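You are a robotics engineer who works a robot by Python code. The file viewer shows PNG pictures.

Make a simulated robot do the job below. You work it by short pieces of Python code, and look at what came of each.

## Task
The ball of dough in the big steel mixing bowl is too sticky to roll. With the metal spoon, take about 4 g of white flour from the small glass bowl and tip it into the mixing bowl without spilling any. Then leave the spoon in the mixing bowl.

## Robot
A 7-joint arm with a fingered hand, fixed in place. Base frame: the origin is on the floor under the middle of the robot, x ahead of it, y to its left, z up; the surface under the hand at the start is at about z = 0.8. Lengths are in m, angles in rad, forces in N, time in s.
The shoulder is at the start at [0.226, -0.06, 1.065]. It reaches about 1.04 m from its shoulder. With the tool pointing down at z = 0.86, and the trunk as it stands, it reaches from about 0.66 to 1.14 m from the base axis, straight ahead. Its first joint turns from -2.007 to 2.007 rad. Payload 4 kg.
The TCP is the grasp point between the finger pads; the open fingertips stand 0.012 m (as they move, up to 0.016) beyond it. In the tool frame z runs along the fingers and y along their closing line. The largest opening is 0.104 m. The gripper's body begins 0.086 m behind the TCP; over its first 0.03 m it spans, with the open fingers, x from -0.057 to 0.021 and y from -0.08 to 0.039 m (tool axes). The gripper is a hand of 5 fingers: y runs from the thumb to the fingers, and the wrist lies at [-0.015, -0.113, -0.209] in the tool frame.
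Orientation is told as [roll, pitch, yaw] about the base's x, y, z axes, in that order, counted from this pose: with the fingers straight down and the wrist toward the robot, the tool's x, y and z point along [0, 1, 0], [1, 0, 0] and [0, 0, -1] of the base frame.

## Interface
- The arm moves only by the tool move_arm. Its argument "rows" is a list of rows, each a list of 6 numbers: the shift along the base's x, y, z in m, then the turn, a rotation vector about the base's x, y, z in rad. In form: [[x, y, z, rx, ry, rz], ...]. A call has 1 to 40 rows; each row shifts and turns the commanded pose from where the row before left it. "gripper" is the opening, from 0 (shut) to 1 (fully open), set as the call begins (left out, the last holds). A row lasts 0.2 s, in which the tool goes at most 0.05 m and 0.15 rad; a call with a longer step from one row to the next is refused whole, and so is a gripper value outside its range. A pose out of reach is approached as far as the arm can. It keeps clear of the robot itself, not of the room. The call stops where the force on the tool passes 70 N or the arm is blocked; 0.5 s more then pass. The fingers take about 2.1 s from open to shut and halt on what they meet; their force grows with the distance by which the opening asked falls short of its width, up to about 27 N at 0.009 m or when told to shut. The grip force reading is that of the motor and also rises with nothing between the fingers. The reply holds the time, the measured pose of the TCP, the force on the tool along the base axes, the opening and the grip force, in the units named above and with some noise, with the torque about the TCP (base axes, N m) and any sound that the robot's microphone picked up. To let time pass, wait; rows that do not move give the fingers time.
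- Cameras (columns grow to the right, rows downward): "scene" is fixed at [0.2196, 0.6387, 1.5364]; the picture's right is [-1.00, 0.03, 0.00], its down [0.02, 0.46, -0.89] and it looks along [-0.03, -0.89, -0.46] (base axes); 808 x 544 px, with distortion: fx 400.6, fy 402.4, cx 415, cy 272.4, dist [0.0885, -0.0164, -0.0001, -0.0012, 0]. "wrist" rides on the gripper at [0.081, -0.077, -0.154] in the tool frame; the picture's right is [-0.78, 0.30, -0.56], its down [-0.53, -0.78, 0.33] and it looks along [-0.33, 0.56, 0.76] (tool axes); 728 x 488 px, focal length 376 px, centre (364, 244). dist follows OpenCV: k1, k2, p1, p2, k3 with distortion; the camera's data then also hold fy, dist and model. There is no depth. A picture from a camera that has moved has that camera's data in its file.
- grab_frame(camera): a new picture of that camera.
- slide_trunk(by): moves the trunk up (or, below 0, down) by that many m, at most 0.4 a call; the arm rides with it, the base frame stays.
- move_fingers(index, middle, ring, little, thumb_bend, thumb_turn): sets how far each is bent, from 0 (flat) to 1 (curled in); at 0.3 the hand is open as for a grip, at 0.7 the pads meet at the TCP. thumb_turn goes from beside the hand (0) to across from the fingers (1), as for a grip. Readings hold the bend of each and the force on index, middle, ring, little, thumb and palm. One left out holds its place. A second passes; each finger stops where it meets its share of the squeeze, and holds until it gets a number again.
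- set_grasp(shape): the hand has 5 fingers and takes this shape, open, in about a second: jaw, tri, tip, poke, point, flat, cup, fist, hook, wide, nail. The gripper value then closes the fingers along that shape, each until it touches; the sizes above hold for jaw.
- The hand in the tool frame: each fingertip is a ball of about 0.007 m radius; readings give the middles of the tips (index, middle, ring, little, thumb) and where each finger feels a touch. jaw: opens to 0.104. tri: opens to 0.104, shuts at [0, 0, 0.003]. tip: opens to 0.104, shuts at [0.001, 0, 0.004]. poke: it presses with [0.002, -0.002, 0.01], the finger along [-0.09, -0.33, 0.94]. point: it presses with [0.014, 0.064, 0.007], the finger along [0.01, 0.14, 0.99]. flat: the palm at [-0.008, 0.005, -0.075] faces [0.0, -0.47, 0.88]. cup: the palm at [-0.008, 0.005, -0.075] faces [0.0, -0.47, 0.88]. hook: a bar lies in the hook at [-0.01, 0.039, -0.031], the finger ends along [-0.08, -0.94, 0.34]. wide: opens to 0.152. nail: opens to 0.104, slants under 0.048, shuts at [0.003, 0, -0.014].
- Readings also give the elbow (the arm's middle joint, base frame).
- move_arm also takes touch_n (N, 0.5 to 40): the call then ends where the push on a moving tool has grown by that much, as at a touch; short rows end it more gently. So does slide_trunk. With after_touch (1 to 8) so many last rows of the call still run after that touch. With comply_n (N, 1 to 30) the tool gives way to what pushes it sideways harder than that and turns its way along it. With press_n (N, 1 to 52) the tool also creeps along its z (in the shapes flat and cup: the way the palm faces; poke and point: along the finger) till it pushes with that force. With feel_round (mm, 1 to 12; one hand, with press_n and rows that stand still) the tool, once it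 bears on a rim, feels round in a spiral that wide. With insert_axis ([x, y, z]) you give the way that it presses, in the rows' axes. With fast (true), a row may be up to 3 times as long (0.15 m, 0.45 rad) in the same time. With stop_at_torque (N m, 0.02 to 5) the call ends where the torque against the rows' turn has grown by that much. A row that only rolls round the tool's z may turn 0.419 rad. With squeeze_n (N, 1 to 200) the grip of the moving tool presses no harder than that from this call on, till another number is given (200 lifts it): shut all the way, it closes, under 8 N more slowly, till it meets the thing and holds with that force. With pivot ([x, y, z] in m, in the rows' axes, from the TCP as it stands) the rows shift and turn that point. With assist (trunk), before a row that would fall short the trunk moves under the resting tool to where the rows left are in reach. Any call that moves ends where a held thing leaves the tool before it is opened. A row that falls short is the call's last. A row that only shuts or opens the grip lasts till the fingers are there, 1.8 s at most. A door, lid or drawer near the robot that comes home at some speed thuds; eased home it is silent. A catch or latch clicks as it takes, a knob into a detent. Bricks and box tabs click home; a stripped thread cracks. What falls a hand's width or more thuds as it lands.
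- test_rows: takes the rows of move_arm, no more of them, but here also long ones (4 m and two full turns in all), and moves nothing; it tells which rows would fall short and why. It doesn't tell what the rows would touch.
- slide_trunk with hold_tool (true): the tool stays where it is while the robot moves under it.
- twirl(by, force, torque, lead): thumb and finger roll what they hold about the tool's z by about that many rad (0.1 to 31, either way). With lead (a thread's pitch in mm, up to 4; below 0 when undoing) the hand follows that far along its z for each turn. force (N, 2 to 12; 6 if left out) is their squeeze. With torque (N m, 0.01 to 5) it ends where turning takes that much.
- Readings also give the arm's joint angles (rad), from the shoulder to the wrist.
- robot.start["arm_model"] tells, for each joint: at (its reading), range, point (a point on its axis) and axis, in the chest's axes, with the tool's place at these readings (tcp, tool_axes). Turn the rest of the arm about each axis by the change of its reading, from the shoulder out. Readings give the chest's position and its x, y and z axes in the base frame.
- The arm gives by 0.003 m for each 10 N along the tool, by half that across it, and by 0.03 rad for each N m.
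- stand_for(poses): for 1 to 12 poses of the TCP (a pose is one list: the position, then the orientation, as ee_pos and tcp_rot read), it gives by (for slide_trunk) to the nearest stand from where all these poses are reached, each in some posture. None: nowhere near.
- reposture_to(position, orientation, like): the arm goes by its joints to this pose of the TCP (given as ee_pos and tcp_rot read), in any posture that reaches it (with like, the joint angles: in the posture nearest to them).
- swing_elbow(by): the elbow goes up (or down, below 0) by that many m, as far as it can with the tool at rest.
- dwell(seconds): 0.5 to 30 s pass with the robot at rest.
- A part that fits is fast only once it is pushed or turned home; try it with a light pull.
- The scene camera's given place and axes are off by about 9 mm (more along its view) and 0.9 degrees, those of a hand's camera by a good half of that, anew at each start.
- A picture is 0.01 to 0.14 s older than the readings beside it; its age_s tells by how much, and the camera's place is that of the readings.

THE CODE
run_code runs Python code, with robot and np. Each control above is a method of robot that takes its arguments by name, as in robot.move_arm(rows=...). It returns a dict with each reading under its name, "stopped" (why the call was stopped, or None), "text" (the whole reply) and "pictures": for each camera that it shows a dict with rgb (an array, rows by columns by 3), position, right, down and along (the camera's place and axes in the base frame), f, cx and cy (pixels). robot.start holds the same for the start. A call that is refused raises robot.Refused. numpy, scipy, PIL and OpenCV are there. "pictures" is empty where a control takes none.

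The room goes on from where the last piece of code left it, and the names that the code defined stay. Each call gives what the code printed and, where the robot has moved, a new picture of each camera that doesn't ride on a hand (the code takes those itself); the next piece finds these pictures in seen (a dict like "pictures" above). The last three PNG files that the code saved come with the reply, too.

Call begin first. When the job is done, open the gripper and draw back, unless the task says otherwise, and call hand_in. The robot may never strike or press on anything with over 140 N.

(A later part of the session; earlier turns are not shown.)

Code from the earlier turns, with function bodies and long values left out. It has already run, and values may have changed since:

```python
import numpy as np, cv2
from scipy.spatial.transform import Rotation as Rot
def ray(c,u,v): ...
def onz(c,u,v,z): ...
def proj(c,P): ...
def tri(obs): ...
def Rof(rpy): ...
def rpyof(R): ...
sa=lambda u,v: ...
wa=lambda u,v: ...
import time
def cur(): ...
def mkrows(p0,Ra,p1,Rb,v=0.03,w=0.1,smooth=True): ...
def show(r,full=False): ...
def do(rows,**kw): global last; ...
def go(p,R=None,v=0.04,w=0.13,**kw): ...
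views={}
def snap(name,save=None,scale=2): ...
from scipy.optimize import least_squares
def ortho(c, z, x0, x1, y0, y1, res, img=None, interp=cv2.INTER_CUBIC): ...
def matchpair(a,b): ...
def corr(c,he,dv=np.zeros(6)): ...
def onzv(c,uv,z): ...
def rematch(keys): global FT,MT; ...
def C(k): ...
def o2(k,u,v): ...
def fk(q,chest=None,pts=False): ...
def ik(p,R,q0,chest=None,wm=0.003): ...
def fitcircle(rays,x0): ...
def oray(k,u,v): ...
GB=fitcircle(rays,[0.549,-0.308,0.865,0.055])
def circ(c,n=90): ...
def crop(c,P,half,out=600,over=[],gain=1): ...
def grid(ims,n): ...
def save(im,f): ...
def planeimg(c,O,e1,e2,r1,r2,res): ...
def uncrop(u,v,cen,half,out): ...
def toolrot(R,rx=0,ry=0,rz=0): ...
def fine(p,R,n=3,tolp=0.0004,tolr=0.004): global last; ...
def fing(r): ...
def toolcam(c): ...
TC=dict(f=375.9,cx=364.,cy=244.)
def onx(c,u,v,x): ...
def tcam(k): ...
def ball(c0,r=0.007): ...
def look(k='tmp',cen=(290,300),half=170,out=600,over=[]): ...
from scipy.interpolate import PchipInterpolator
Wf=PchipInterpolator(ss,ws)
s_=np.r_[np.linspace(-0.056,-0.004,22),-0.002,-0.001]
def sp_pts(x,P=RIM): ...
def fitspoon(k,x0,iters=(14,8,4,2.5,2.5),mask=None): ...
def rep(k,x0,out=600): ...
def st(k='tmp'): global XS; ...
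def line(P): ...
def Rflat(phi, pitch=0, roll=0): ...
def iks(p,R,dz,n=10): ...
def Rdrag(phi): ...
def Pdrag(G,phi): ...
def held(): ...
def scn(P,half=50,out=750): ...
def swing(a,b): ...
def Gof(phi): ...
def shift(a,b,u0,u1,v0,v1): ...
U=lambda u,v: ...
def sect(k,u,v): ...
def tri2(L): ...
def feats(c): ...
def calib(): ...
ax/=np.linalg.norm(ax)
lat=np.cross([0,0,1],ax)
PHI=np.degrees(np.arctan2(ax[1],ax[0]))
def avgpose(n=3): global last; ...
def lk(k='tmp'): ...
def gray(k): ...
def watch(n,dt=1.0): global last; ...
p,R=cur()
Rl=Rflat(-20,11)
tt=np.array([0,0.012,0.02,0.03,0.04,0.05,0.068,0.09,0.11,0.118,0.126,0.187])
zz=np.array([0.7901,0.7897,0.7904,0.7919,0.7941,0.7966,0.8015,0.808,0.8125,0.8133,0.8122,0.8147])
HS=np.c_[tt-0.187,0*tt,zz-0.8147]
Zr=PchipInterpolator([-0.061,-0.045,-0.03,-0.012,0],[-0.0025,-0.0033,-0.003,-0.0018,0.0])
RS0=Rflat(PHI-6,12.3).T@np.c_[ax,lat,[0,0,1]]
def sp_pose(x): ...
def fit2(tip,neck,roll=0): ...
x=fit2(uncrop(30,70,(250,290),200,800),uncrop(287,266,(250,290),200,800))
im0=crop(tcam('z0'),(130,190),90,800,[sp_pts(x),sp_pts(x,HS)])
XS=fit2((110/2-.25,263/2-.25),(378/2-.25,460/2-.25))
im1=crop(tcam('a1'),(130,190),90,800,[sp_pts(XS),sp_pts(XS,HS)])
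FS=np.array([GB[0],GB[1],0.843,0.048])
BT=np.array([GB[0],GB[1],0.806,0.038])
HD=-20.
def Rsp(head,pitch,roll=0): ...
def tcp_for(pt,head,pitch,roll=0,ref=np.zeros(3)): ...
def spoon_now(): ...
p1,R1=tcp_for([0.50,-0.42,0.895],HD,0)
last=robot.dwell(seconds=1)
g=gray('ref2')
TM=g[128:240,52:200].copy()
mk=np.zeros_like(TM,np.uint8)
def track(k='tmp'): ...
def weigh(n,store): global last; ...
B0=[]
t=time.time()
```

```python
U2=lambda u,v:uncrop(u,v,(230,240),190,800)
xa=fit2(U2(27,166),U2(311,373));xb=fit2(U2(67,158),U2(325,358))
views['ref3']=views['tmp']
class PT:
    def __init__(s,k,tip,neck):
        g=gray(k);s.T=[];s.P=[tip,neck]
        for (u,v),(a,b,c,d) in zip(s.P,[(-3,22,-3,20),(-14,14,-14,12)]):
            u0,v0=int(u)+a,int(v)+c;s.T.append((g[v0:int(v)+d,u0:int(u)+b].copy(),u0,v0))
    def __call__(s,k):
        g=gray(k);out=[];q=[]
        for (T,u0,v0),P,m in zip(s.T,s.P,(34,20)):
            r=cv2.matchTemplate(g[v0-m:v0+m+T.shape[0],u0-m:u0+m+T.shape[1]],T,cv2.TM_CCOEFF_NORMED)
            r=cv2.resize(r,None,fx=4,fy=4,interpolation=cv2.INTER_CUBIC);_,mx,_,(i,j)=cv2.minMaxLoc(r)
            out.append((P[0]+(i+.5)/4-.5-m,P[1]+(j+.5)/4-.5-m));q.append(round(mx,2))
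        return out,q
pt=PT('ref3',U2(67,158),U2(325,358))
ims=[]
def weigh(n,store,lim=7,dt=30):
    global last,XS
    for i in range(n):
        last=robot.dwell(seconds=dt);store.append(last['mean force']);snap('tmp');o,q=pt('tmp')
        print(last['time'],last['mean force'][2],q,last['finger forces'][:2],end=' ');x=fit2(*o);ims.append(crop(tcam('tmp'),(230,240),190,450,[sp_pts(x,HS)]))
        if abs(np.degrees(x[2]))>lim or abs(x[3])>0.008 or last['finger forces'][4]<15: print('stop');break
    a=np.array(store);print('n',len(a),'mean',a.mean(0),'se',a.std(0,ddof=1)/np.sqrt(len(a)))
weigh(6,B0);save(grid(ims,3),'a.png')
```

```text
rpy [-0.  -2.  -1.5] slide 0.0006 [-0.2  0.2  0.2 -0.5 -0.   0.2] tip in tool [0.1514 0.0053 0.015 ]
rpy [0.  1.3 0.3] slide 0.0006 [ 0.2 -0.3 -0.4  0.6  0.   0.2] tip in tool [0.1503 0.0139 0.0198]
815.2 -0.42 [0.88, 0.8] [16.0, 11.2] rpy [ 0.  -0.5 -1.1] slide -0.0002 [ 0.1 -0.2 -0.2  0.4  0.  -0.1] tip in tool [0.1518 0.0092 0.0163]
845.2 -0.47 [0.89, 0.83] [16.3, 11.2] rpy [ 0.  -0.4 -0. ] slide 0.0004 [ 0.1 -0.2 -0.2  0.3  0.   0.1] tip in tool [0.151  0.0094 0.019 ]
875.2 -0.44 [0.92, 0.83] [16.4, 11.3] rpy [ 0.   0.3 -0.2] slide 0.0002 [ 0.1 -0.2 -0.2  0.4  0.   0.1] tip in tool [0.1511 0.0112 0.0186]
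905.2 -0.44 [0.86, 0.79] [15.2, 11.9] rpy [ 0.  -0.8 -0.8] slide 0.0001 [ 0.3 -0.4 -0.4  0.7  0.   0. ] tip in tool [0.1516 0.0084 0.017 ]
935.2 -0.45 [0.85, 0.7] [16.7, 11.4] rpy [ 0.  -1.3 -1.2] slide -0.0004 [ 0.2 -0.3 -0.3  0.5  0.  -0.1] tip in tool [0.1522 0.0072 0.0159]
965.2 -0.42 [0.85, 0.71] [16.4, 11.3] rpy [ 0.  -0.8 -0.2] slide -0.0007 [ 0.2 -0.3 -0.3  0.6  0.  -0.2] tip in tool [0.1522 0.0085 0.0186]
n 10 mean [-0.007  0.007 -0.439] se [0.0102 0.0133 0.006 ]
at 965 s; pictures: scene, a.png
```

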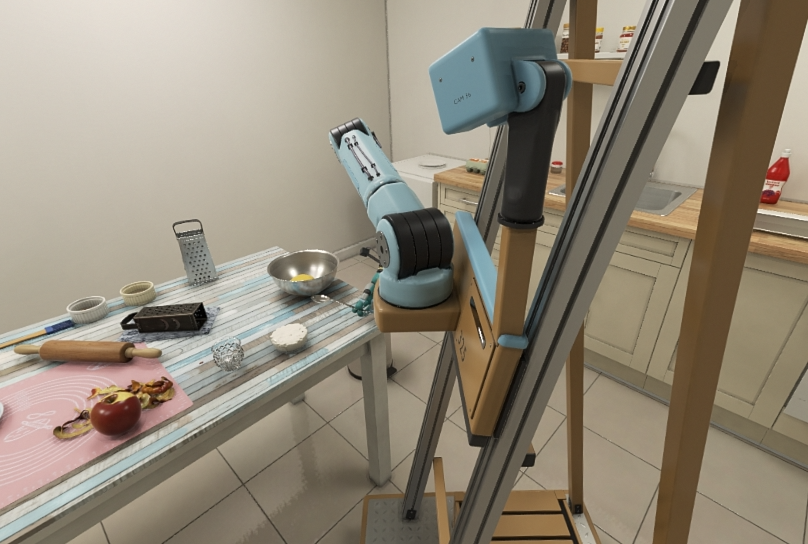

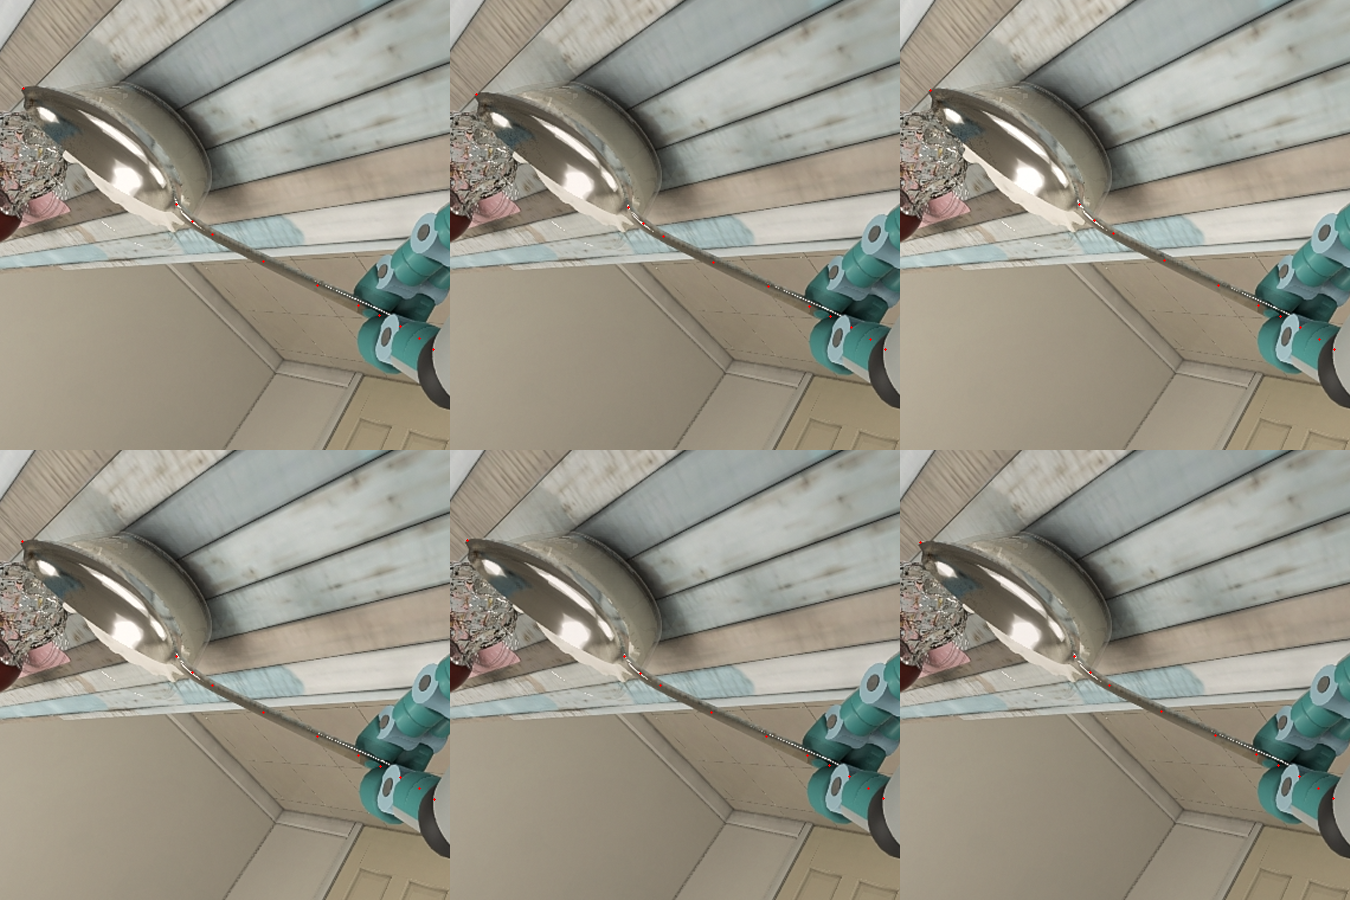

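```python
XS=np.array([0,np.radians(-0.6),np.radians(-0.5),-0.0005])
hd=np.array([np.cos(np.radians(HD)),np.sin(np.radians(HD)),0])
def kp(r,z,th,roll=0): return tcp_for(np.array([GB[0],GB[1],0])+r*hd+[0,0,z],HD,th,roll)
UND=np.array([[0,0,0],[-0.005,0,-0.005],[-0.015,0,-0.0105],[-0.034,0,-0.0143],[-0.05,0,-0.011],[-0.058,0,-0.006]]+[[s,0,np.interp(s,HS[:,0],HS[:,2])-0.0015] for s in np.arange(-0.062,-0.135,-0.003)]+[[-0.134,0,-0.03]])
HANDB=np.array([[x,0.043,z] for x in(-0.058,0.024) for z in(-0.02,-0.11)])
def clear(r,z,th):
    P=UND@Rsp(0,th).T+[r,0,z]
    wall=np.c_[np.linspace(-0.038,-0.0515,30),np.linspace(0.805,0.857,30)]
    d=np.min(np.linalg.norm(P[:,None,[0,2]]-wall[None],axis=2))
    p,R=kp(r,z,th);return d,P[:,2].min(),(HANDB@R.T+p)[:,2].min()
KEY=[(-0.016,0.850,52),(0.003,0.832,44),(0.020,0.827,33),(0.026,0.841,21),(0.027,0.866,8),(0.027,0.885,0)]
for a,b in zip(KEY,KEY[1:]):
    for t in (0,0.5): k=np.array(a)*(1-t)+np.array(b)*t;print(k,np.round(clear(*k),4))
p0,Ra=cur();rows=[]
for k in [(-0.05,0.93,20),(-0.016,0.875,52)]+KEY:
    p1,Rb=kp(*k);rows+=mkrows(p0,Ra,p1,Rb,0.1,0.3,False);p0,Ra=p1,Rb
print(robot.test_rows(rows=[list(map(float,r)) for r in rows])['text'])
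def spath(keys,vt=0.003,wt=1.5,**kw):
    # keys: (r,z,th); first is the start
    p0,Ra=cur();rows=[]
    for a,b in zip(keys,keys[1:]):
        a=np.array(a,float);b=np.array(b,float);n=int(np.ceil(max(np.hypot(*(b-a)[:2])/vt,np.abs(b[2:]-a[2:]).max()/wt,1)))
        for t in np.linspace(0,1,n+1)[1:]:
            p1,Rb=kp(*(a+(b-a)*t));rows+=mkrows(p0,Ra,p1,Rb,0.05,0.15,False);p0,Ra=p1,Rb
    do(rows,**kw);show(last);tp,e=spoon_now();print(' tip r',round((tp-GB[:3])@hd,4),'lat',round((tp-GB[:3])@np.cross([0,0,1],hd),4),'z',round(tp[2],4),e.round(1),last['finger forces'][:2])
p,R=cur();go(p+[0,0,0.03],R,v=0.02)
go(*kp(-0.016,0.92,20),v=0.02,w=0.06)
spath([(-0.016,0.92,20),(-0.016,0.875,52),(-0.016,0.855,52)],0.005,3)
def upright(k,half=0.075,out=800,over=[],cen=None):
    c=C(k);cen=np.array([GB[0],GB[1],0.85]) if cen is None else np.array(cen)
    al=cen-c['position'];D=np.linalg.norm(al);al/=D;rt=np.cross(al,[0,0,1]);rt/=np.linalg.norm(rt);dn=np.cross(al,rt)
    im=planeimg(c,cen,rt,-dn,(-half,half),(-half*0.75,half*0.75),2*half/out)
    v=dict(position=c['position'],right=rt,down=dn,along=al,f=D*out/(2*half),cx=out/2,cy=im.shape[0]/2)
    for j,Q in enumerate(over):
        for a in proj(v,Q): cv2.circle(im,(int(round(a[0])),int(round(a[1]))),1,[(255,0,0),(0,0,255),(0,200,0)][j%3],-1)
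    return im[:int(out*0.75),:out]
def spw(k,P):
    c=views[k];return sp_pts(XS,P)@c['R'].T+c['tcp']
snap('b0');save(grid([upright('b0',over=[spw('b0',HS),circ(GB,48)]),cv2.resize(scn([GB[0],GB[1],0.86],40,800),(800,800))[100:700]],2),'a.png')
```

```text
[-0.016  0.85  52.   ] [0.0115 0.85   0.9093]
[-0.0065  0.841  48.    ] [0.0112 0.841  0.8917]
[ 0.003  0.832 44.   ] [0.011  0.8319 0.8738]
[ 0.0115  0.8295 38.5   ] [0.0143 0.8287 0.8588]
[ 0.02   0.827 33.   ] [0.0101 0.8255 0.8435]
[ 0.023  0.834 27.   ] [0.0095 0.8315 0.8364]
[ 0.026  0.841 21.   ] [0.0087 0.8366 0.8292]
[ 0.0265  0.8535 14.5   ] [0.0123 0.8471 0.8265]
[0.027 0.866 8.   ] [0.0159 0.8549 0.8189]
[0.027  0.8755 4.    ] [0.0198 0.8549 0.8138]
every row is in reach
fingertips at the last pose, as now bent (base frame): [[0.441, -0.269, 0.86], [0.425, -0.262, 0.856], [0.38, -0.317, 0.862], [0.367, -0.316, 0.86], [0.431, -0.266, 0.869]]
t 966.2 pos [0.3589, -0.3739, 0.903] rot [1.569, 1.393, -0.43] F [0.0, -0.6, -0.9] T [-0.01, 0.05, -0.01] w 0.0 g 27.2 stop None
t 968.6 pos [0.3937, -0.2535, 0.9509] rot [-1.335, 1.426, 2.937] F [0.4, 0.0, -0.5] T [0.0, 0.03, 0.01] w 0.0 g 27.3 stop None
t 972.3 pos [0.4286, -0.2689, 0.9622] rot [-1.453, 0.867, 2.821] F [0.3, -0.4, -1.2] T [0.07, 0.02, 0.0] w 0.0 g 27.1 stop None
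 tip r -0.0169 lat -0.0015 z 0.8563 [-20.2  52.    0. ] [16.1, 11.4]
at 972 s; pictures: scene, a.png
```

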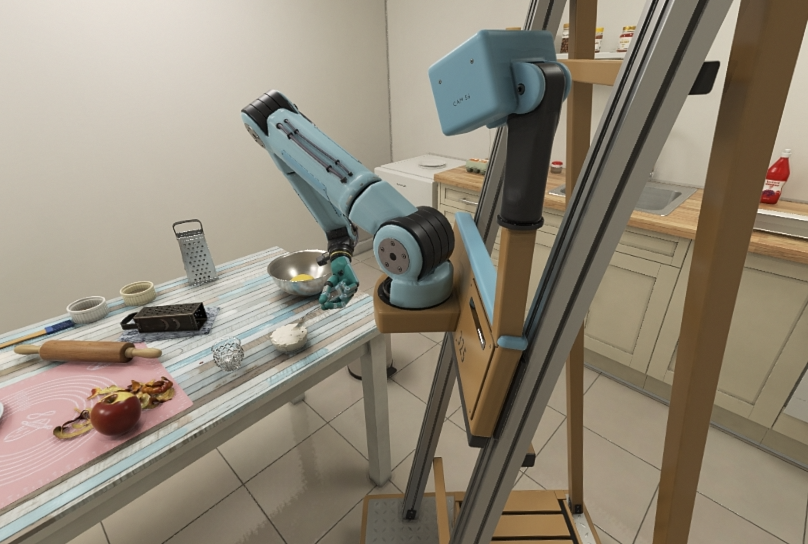

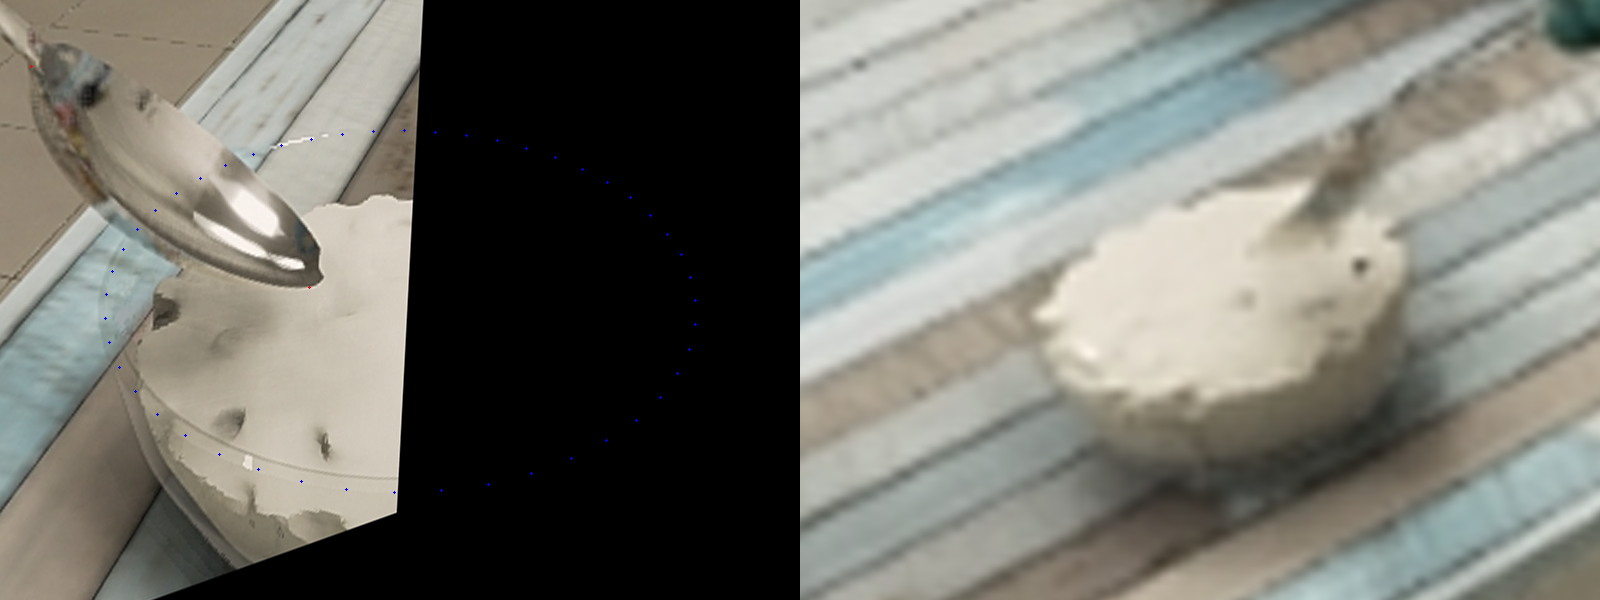

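```python
ims=[]
def vw(k,cen=None,half=0.06):
    snap(k);tp,e=spoon_now();cen=tp-0.025*hd+[0,0,0.008] if cen is None else cen
    ims.append(upright(k,half,800,[spw(k,HS)],cen));ims.append(scn([GB[0],GB[1],0.86],35,800)[100:700])
spath([(-0.016,0.855,52),(-0.016,0.847,52),(0.003,0.831,44)],0.002,1.5,touch_n=4);last=robot.dwell(seconds=1);print(last['mean force']);fing(last);vw('b1')
save(grid(ims,2),'a.png')
```

```text
t 976.5 pos [0.4361, -0.2694, 0.9206] rot [-1.433, 1.001, 2.84] F [-0.2, -0.1, 0.3] T [0.0, 0.02, -0.02] w 0.0 g 27.2 stop None
 tip r 0.0035 lat 0.0003 z 0.8305 [-20.4  44.3  -0.5] [16.0, 11.9]
[0.05, 0.19, -0.09]
0.0 26.9 bend [0.7, 0.71, 1.0, 1.0, 0.71, 1.0] ff [15.9, 11.8, 0.1, 0.1, 27.7, 0.0] 
  tips [[0.0082, 0.0031, 0.0036], [-0.0083, 0.0062, 0.0039], [-0.001, -0.0072, 0.0037]] 
  touch [[0.0074, -0.001, 0.0036], [-0.0101, 0.001, 0.0024], None, None, [-0.0002, -0.0019, 0.0036]]
at 980 s; pictures: scene, a.png
```

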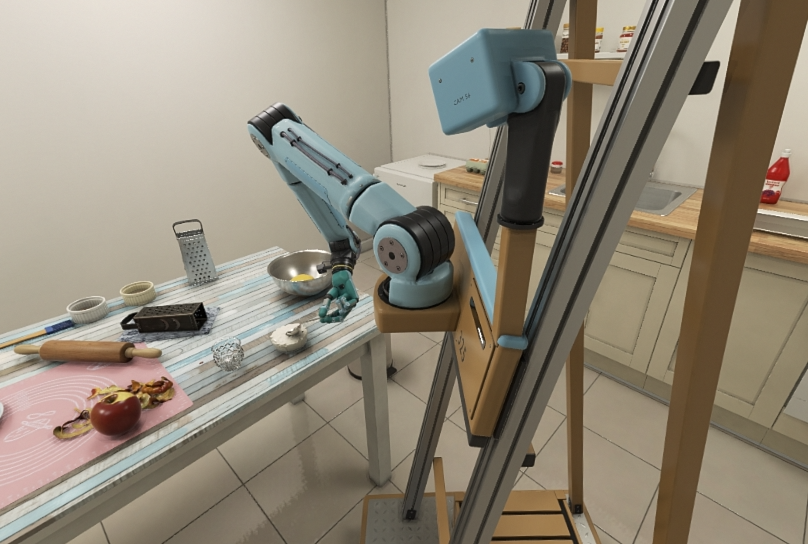

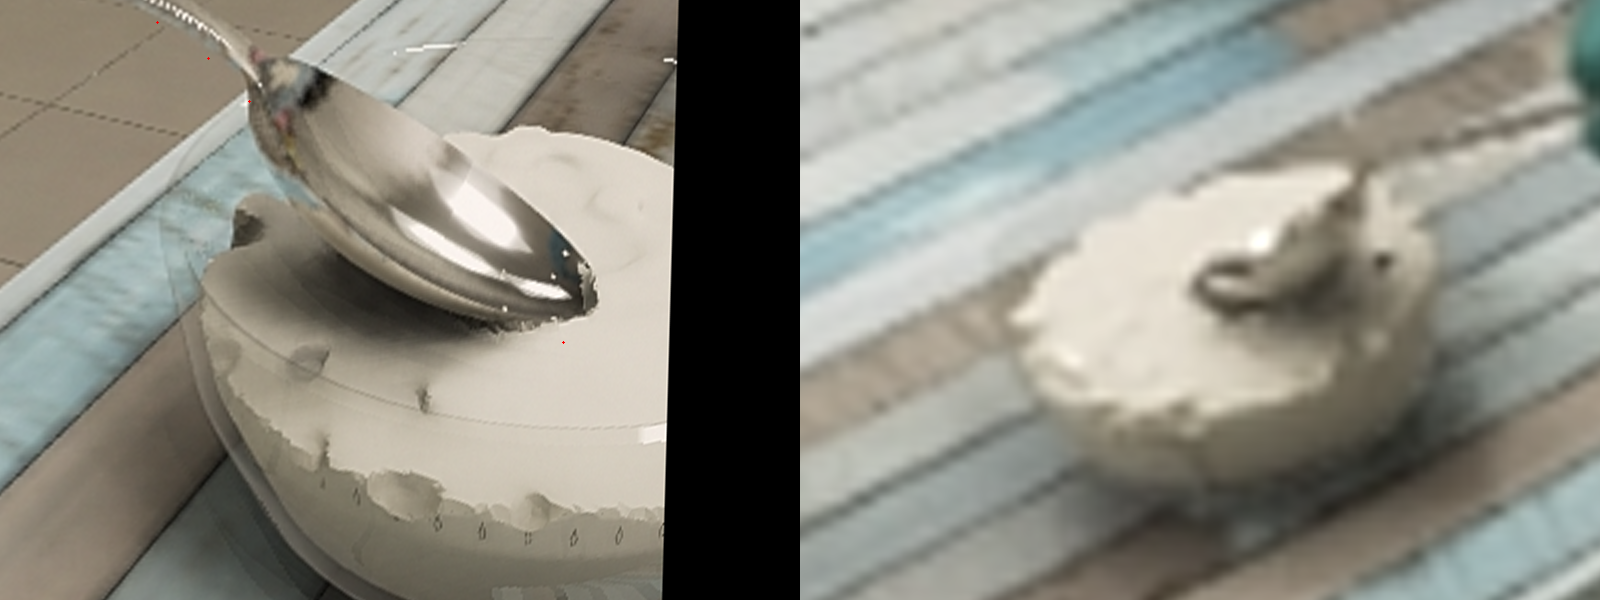

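```python
ims=[]
spath([(0.003,0.831,44),(0.008,0.823,44)],0.0015,1.5,touch_n=3);last=robot.dwell(seconds=2);print(last['mean force']);fing(last);vw('b2')
save(grid(ims,2),'a.png')
```

```text
t 984.8 pos [0.4401, -0.2717, 0.9119] rot [-1.454, 1.009, 2.824] F [0.7, 1.1, 0.7] T [-0.02, -0.04, -0.01] w 0.0 g 26.8 stop None
 tip r 0.0087 lat 0.0007 z 0.8228 [-19.7  43.8   0.4] [13.2, 13.7]
[0.06, -0.05, 0.38]
0.0 26.6 bend [0.7, 0.71, 1.0, 1.0, 0.71, 1.0] ff [12.7, 13.8, 0.0, 0.0, 26.8, 0.0] 
  tips [[0.009, 0.0039, 0.0051], [-0.0082, 0.0048, 0.0034], [-0.0002, -0.0064, 0.0033]] 
  touch [[0.0082, -0.0002, 0.0041], [-0.0083, 0.0007, 0.0033], None, None, [0.0015, -0.0015, 0.0033]]
at 989 s; pictures: scene, a.png
```

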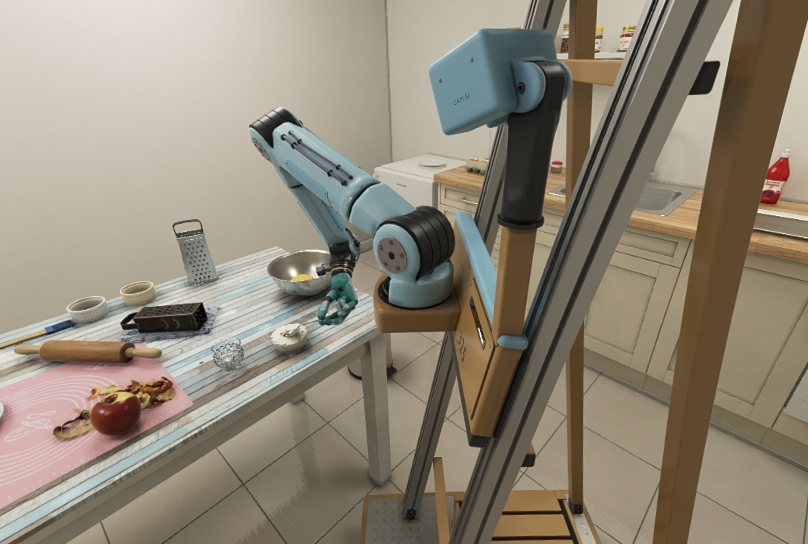

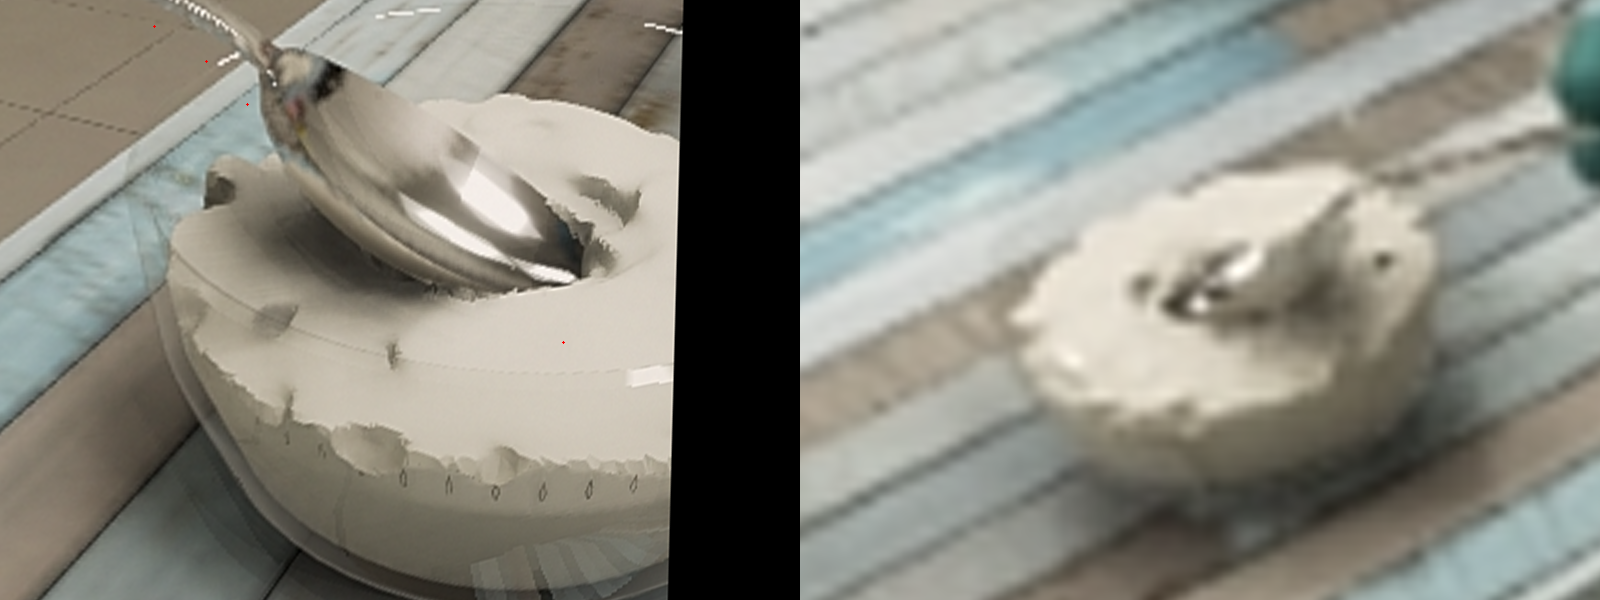

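```python
ims=[]
spath([(0.008,0.823,44),(0.015,0.821,39)],0.0015,1.0,touch_n=3);last=robot.dwell(seconds=1);print(last['mean force']);vw('b3')
spath([(0.015,0.821,39),(0.023,0.823,32)],0.0015,1.0,touch_n=3);last=robot.dwell(seconds=1);print(last['mean force']);fing(last);vw('b4')
save(grid(ims,2),'a.png')
```

```text
t 993.6 pos [0.4379, -0.2714, 0.8988] rot [-1.439, 1.095, 2.841] F [-0.5, 0.3, -0.1] T [0.0, -0.03, 0.0] w 0.0 g 26.4 stop None
 tip r 0.0137 lat 0.0004 z 0.8207 [-19.7  38.9   0.1] [13.1, 14.0]
[-0.15, -0.05, 0.25]
t 999.0 pos [0.4391, -0.2711, 0.8847] rot [-1.428, 1.213, 2.848] F [-0.8, -0.7, 0.4] T [0.03, -0.04, 0.0] w 0.0 g 27.0 stop None
 tip r 0.023 lat 0.0008 z 0.8227 [-19.8  32.1   0.1] [13.5, 14.0]
[-0.02, 0.26, 0.01]
0.0 27.4 bend [0.7, 0.71, 1.0, 1.0, 0.71, 1.0] ff [13.4, 14.0, 0.0, 0.0, 27.6, 0.0] 
  tips [[0.009, 0.0039, 0.0051], [-0.0082, 0.0048, 0.0034], [-0.0002, -0.0064, 0.0033]] 
  touch [[0.0085, -0.0002, 0.0047], [-0.0084, 0.0016, 0.003], None, None, [0.0011, -0.0015, 0.0026]]
at 1002 s; pictures: scene, a.png
```

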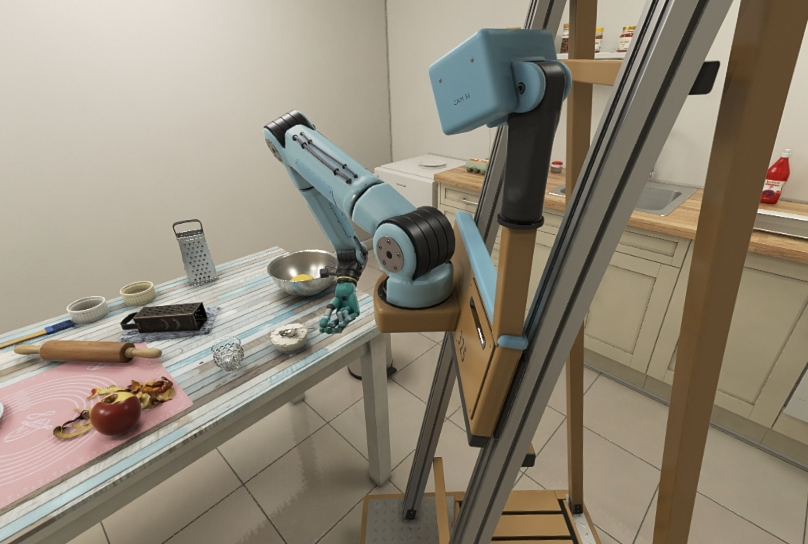

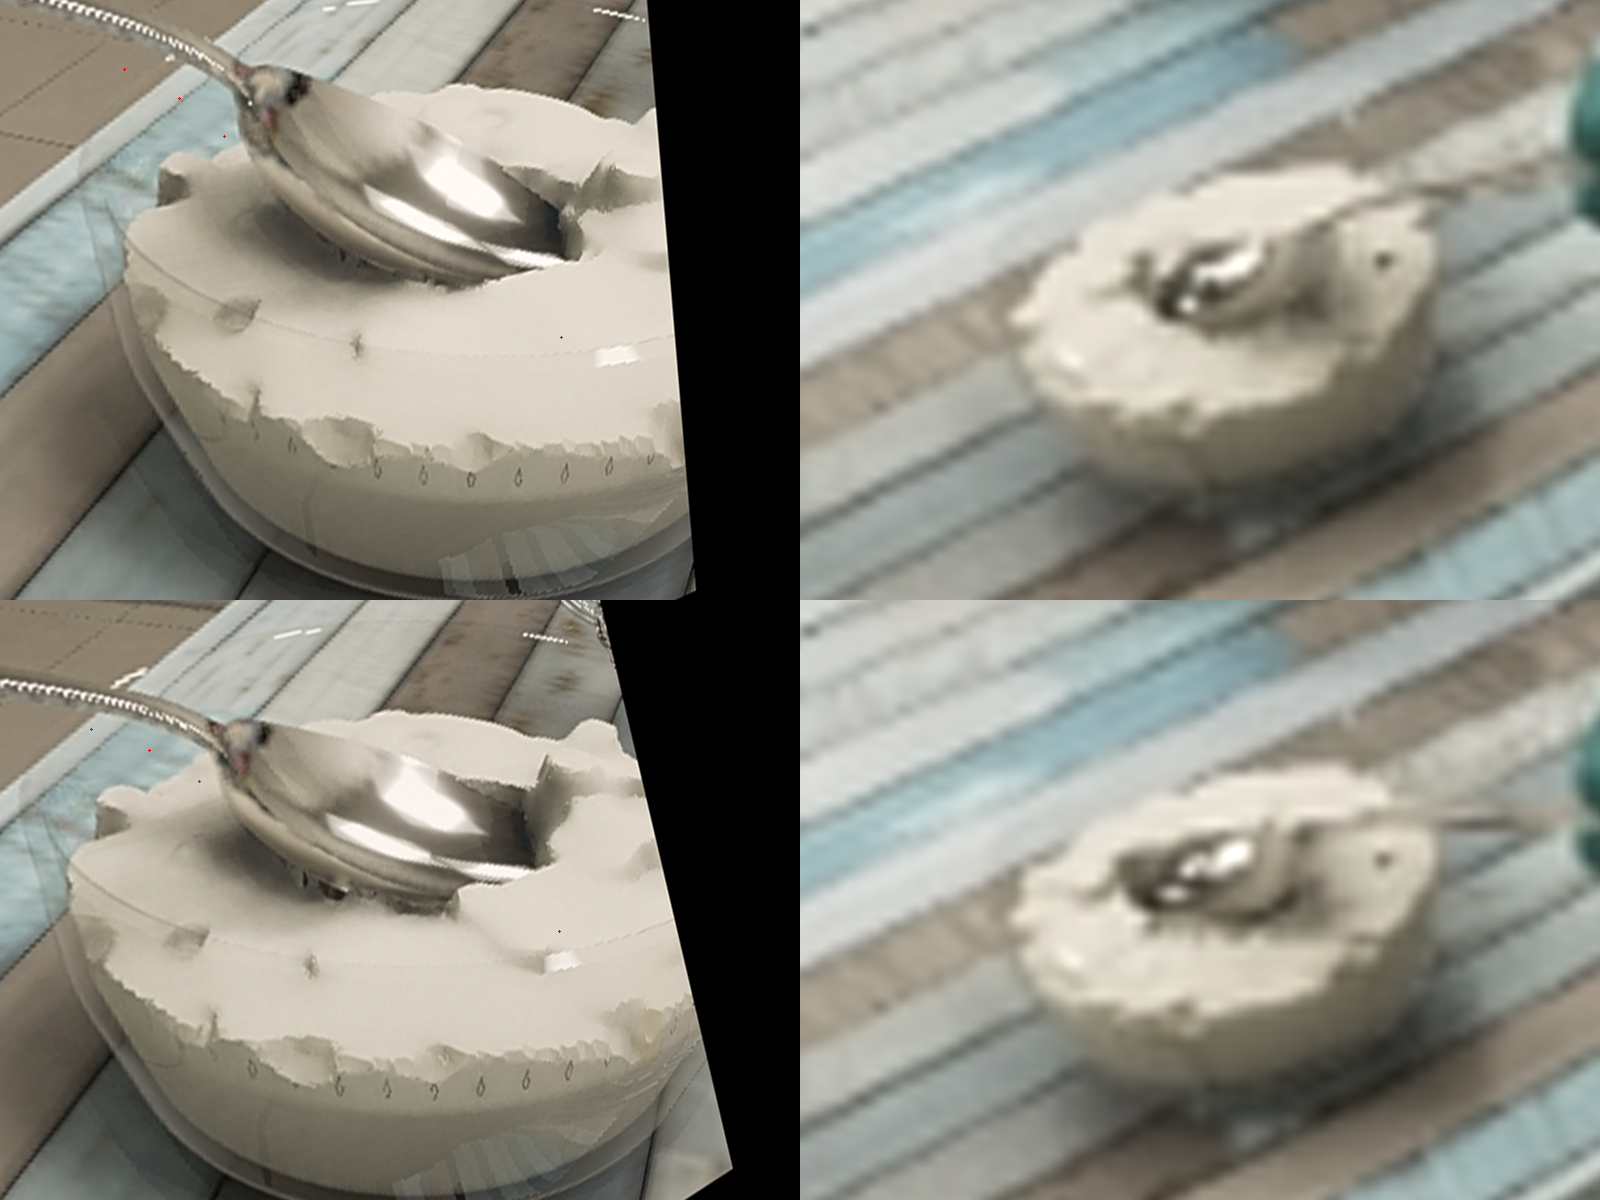

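```python
ims=[]
spath([(0.023,0.823,32),(0.027,0.832,24),(0.027,0.852,14)],0.0015,1.0,touch_n=3);vw('b5')
spath([(0.027,0.852,14),(0.027,0.872,6),(0.027,0.895,0)],0.002,1.0);last=robot.dwell(seconds=1);print(last['mean force']);fing(last);vw('b6')
save(grid(ims,2),'a.png')
```

```text
t 1010.1 pos [0.4296, -0.2676, 0.8679] rot [-1.147, 1.517, 3.121] F [0.1, -0.3, 0.4] T [0.01, 0.03, 0.0] w 0.0 g 26.6 stop None
 tip r 0.0251 lat 0.0001 z 0.8511 [-20.1  14.6   0.2] [15.4, 11.9]
t 1017.0 pos [0.4342, -0.2704, 0.8739] rot [1.567, 1.368, -0.452] F [-0.1, -0.6, 0.1] T [0.01, 0.07, 0.02] w 0.0 g 26.9 stop None
 tip r 0.0297 lat -0.0012 z 0.8958 [-20.2   0.1   0. ] [15.6, 11.5]
[0.15, -0.01, -0.26]
0.0 26.8 bend [0.7, 0.71, 1.0, 1.0, 0.72, 1.0] ff [15.5, 11.6, 0.0, 0.0, 26.7, 0.0] 
  tips [[0.0074, 0.0047, 0.0047], [-0.0103, 0.0045, 0.0031], [-0.0011, -0.0062, 0.003]] 
  touch [[0.0083, -0.0002, 0.004], [-0.0101, 0.0018, 0.0027], None, None, [-0.001, -0.0023, 0.0036]]
at 1018 s; pictures: scene, a.png
```

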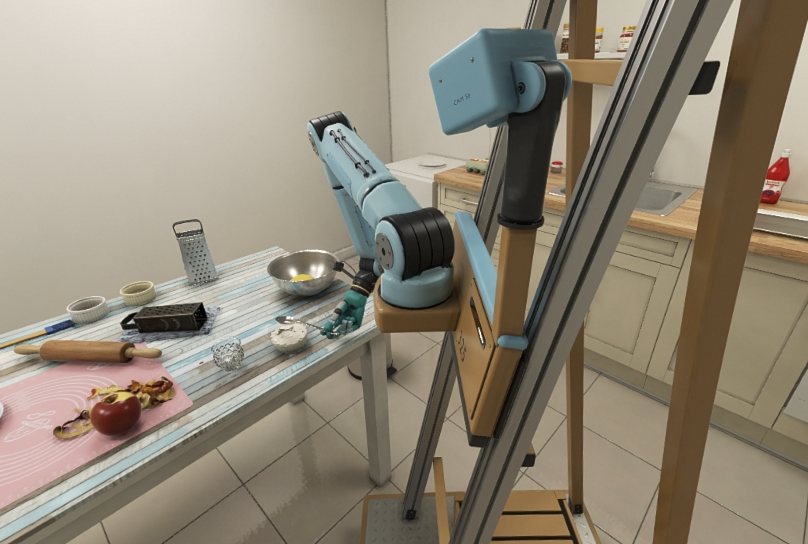

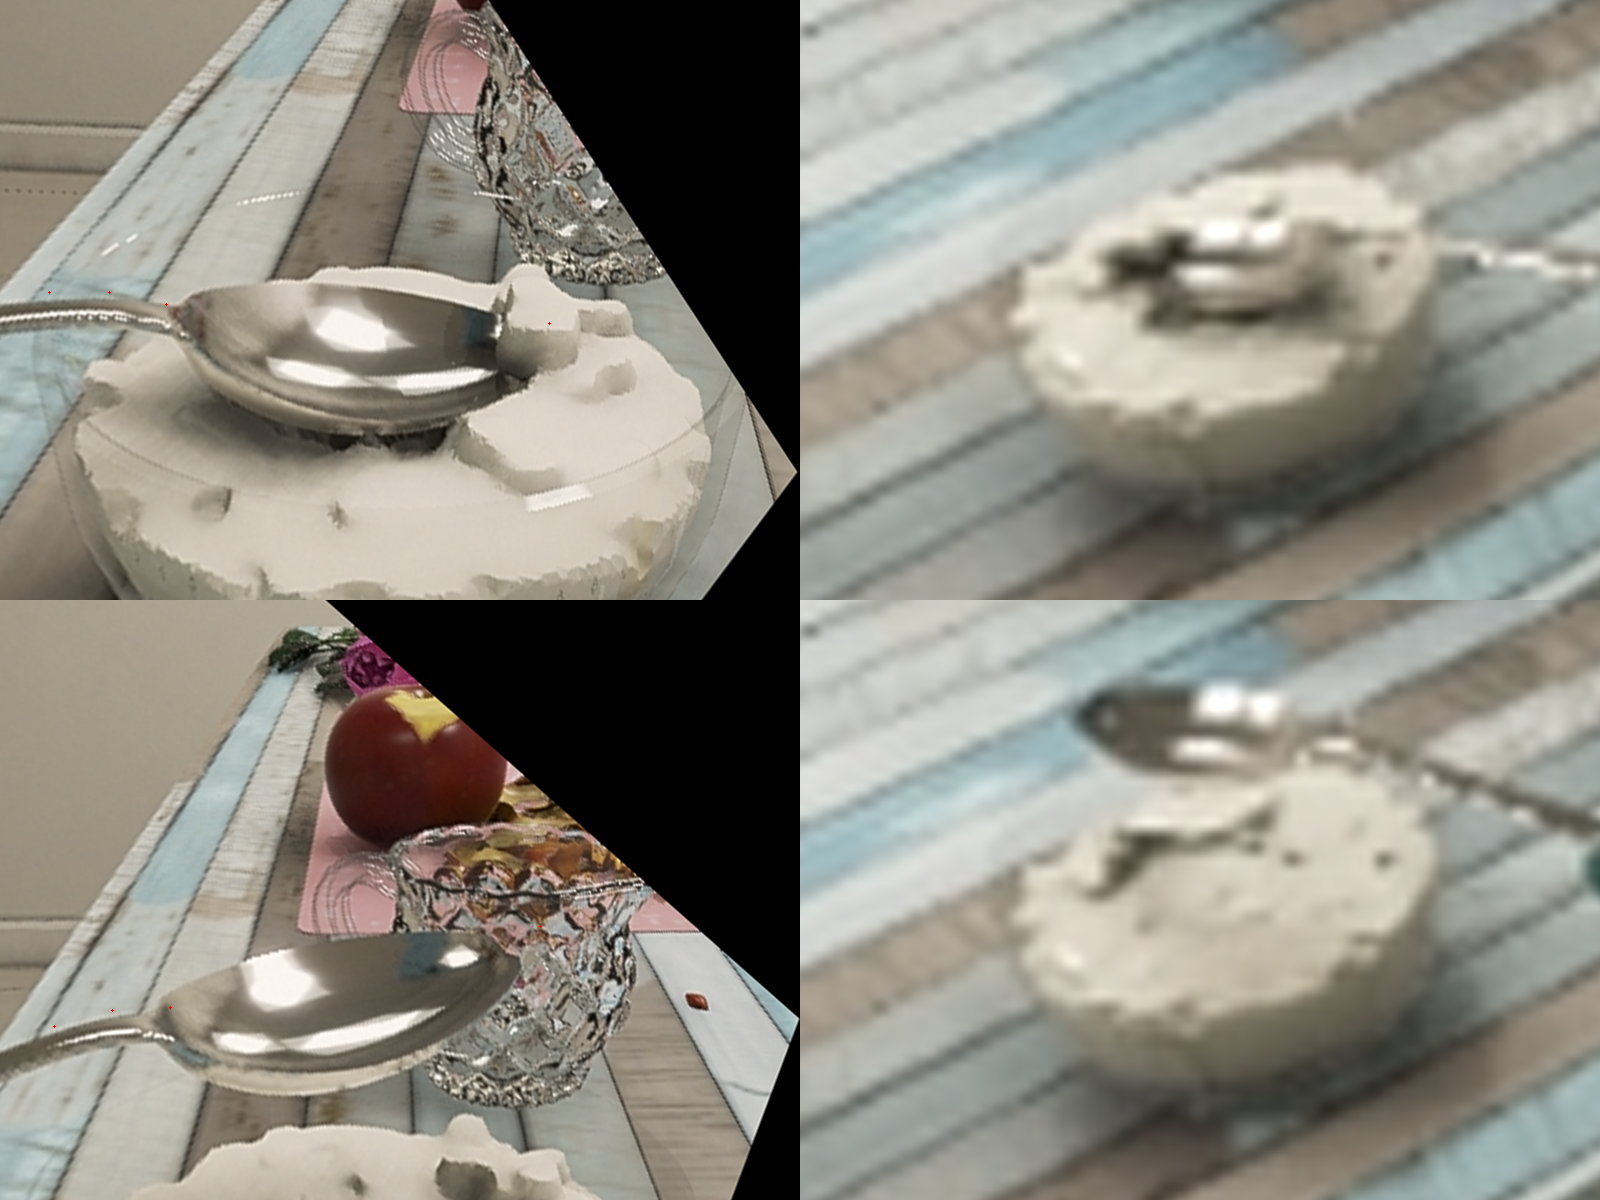

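```python
p,R=cur()
go(p+[0,0,0.05],R,v=0.02)
p2=p+[0.05,0.02,0.10];go(p2,Rflat(-25,0,-15),v=0.025,w=0.08);last=robot.dwell(seconds=0.5);snap('c1','a.png');print(last['joint angles'])
print(C('c1')['position'])
save(grid([upright('c1',0.07,900,[circ(GB,48)],[GB[0],GB[1],0.842]),ortho(C('c1'),0.842,GB[0]-0.0675,GB[0]+0.0675,GB[1]-0.09,GB[1]+0.09,0.0002)[0][:675,:900]],2),'b.png')
```

```text
t 1019.3 pos [0.4325, -0.2702, 0.9232] rot [1.576, 1.361, -0.44] F [-0.2, -0.2, -0.4] T [0.04, 0.05, 0.0] w 0.0 g 27.1 stop None
t 1021.2 pos [0.485, -0.2515, 0.9738] rot [0.004, 1.305, -2.005] F [0.3, 0.2, -0.7] T [0.04, 0.02, 0.02] w 0.0 g 27.5 stop None
[0.717, 0.768, -0.37, 2.304, 1.072, 0.932, -0.054]
[ 0.5072 -0.3992  1.084 ]
at 1022 s; pictures: scene, a.png, b.png
```

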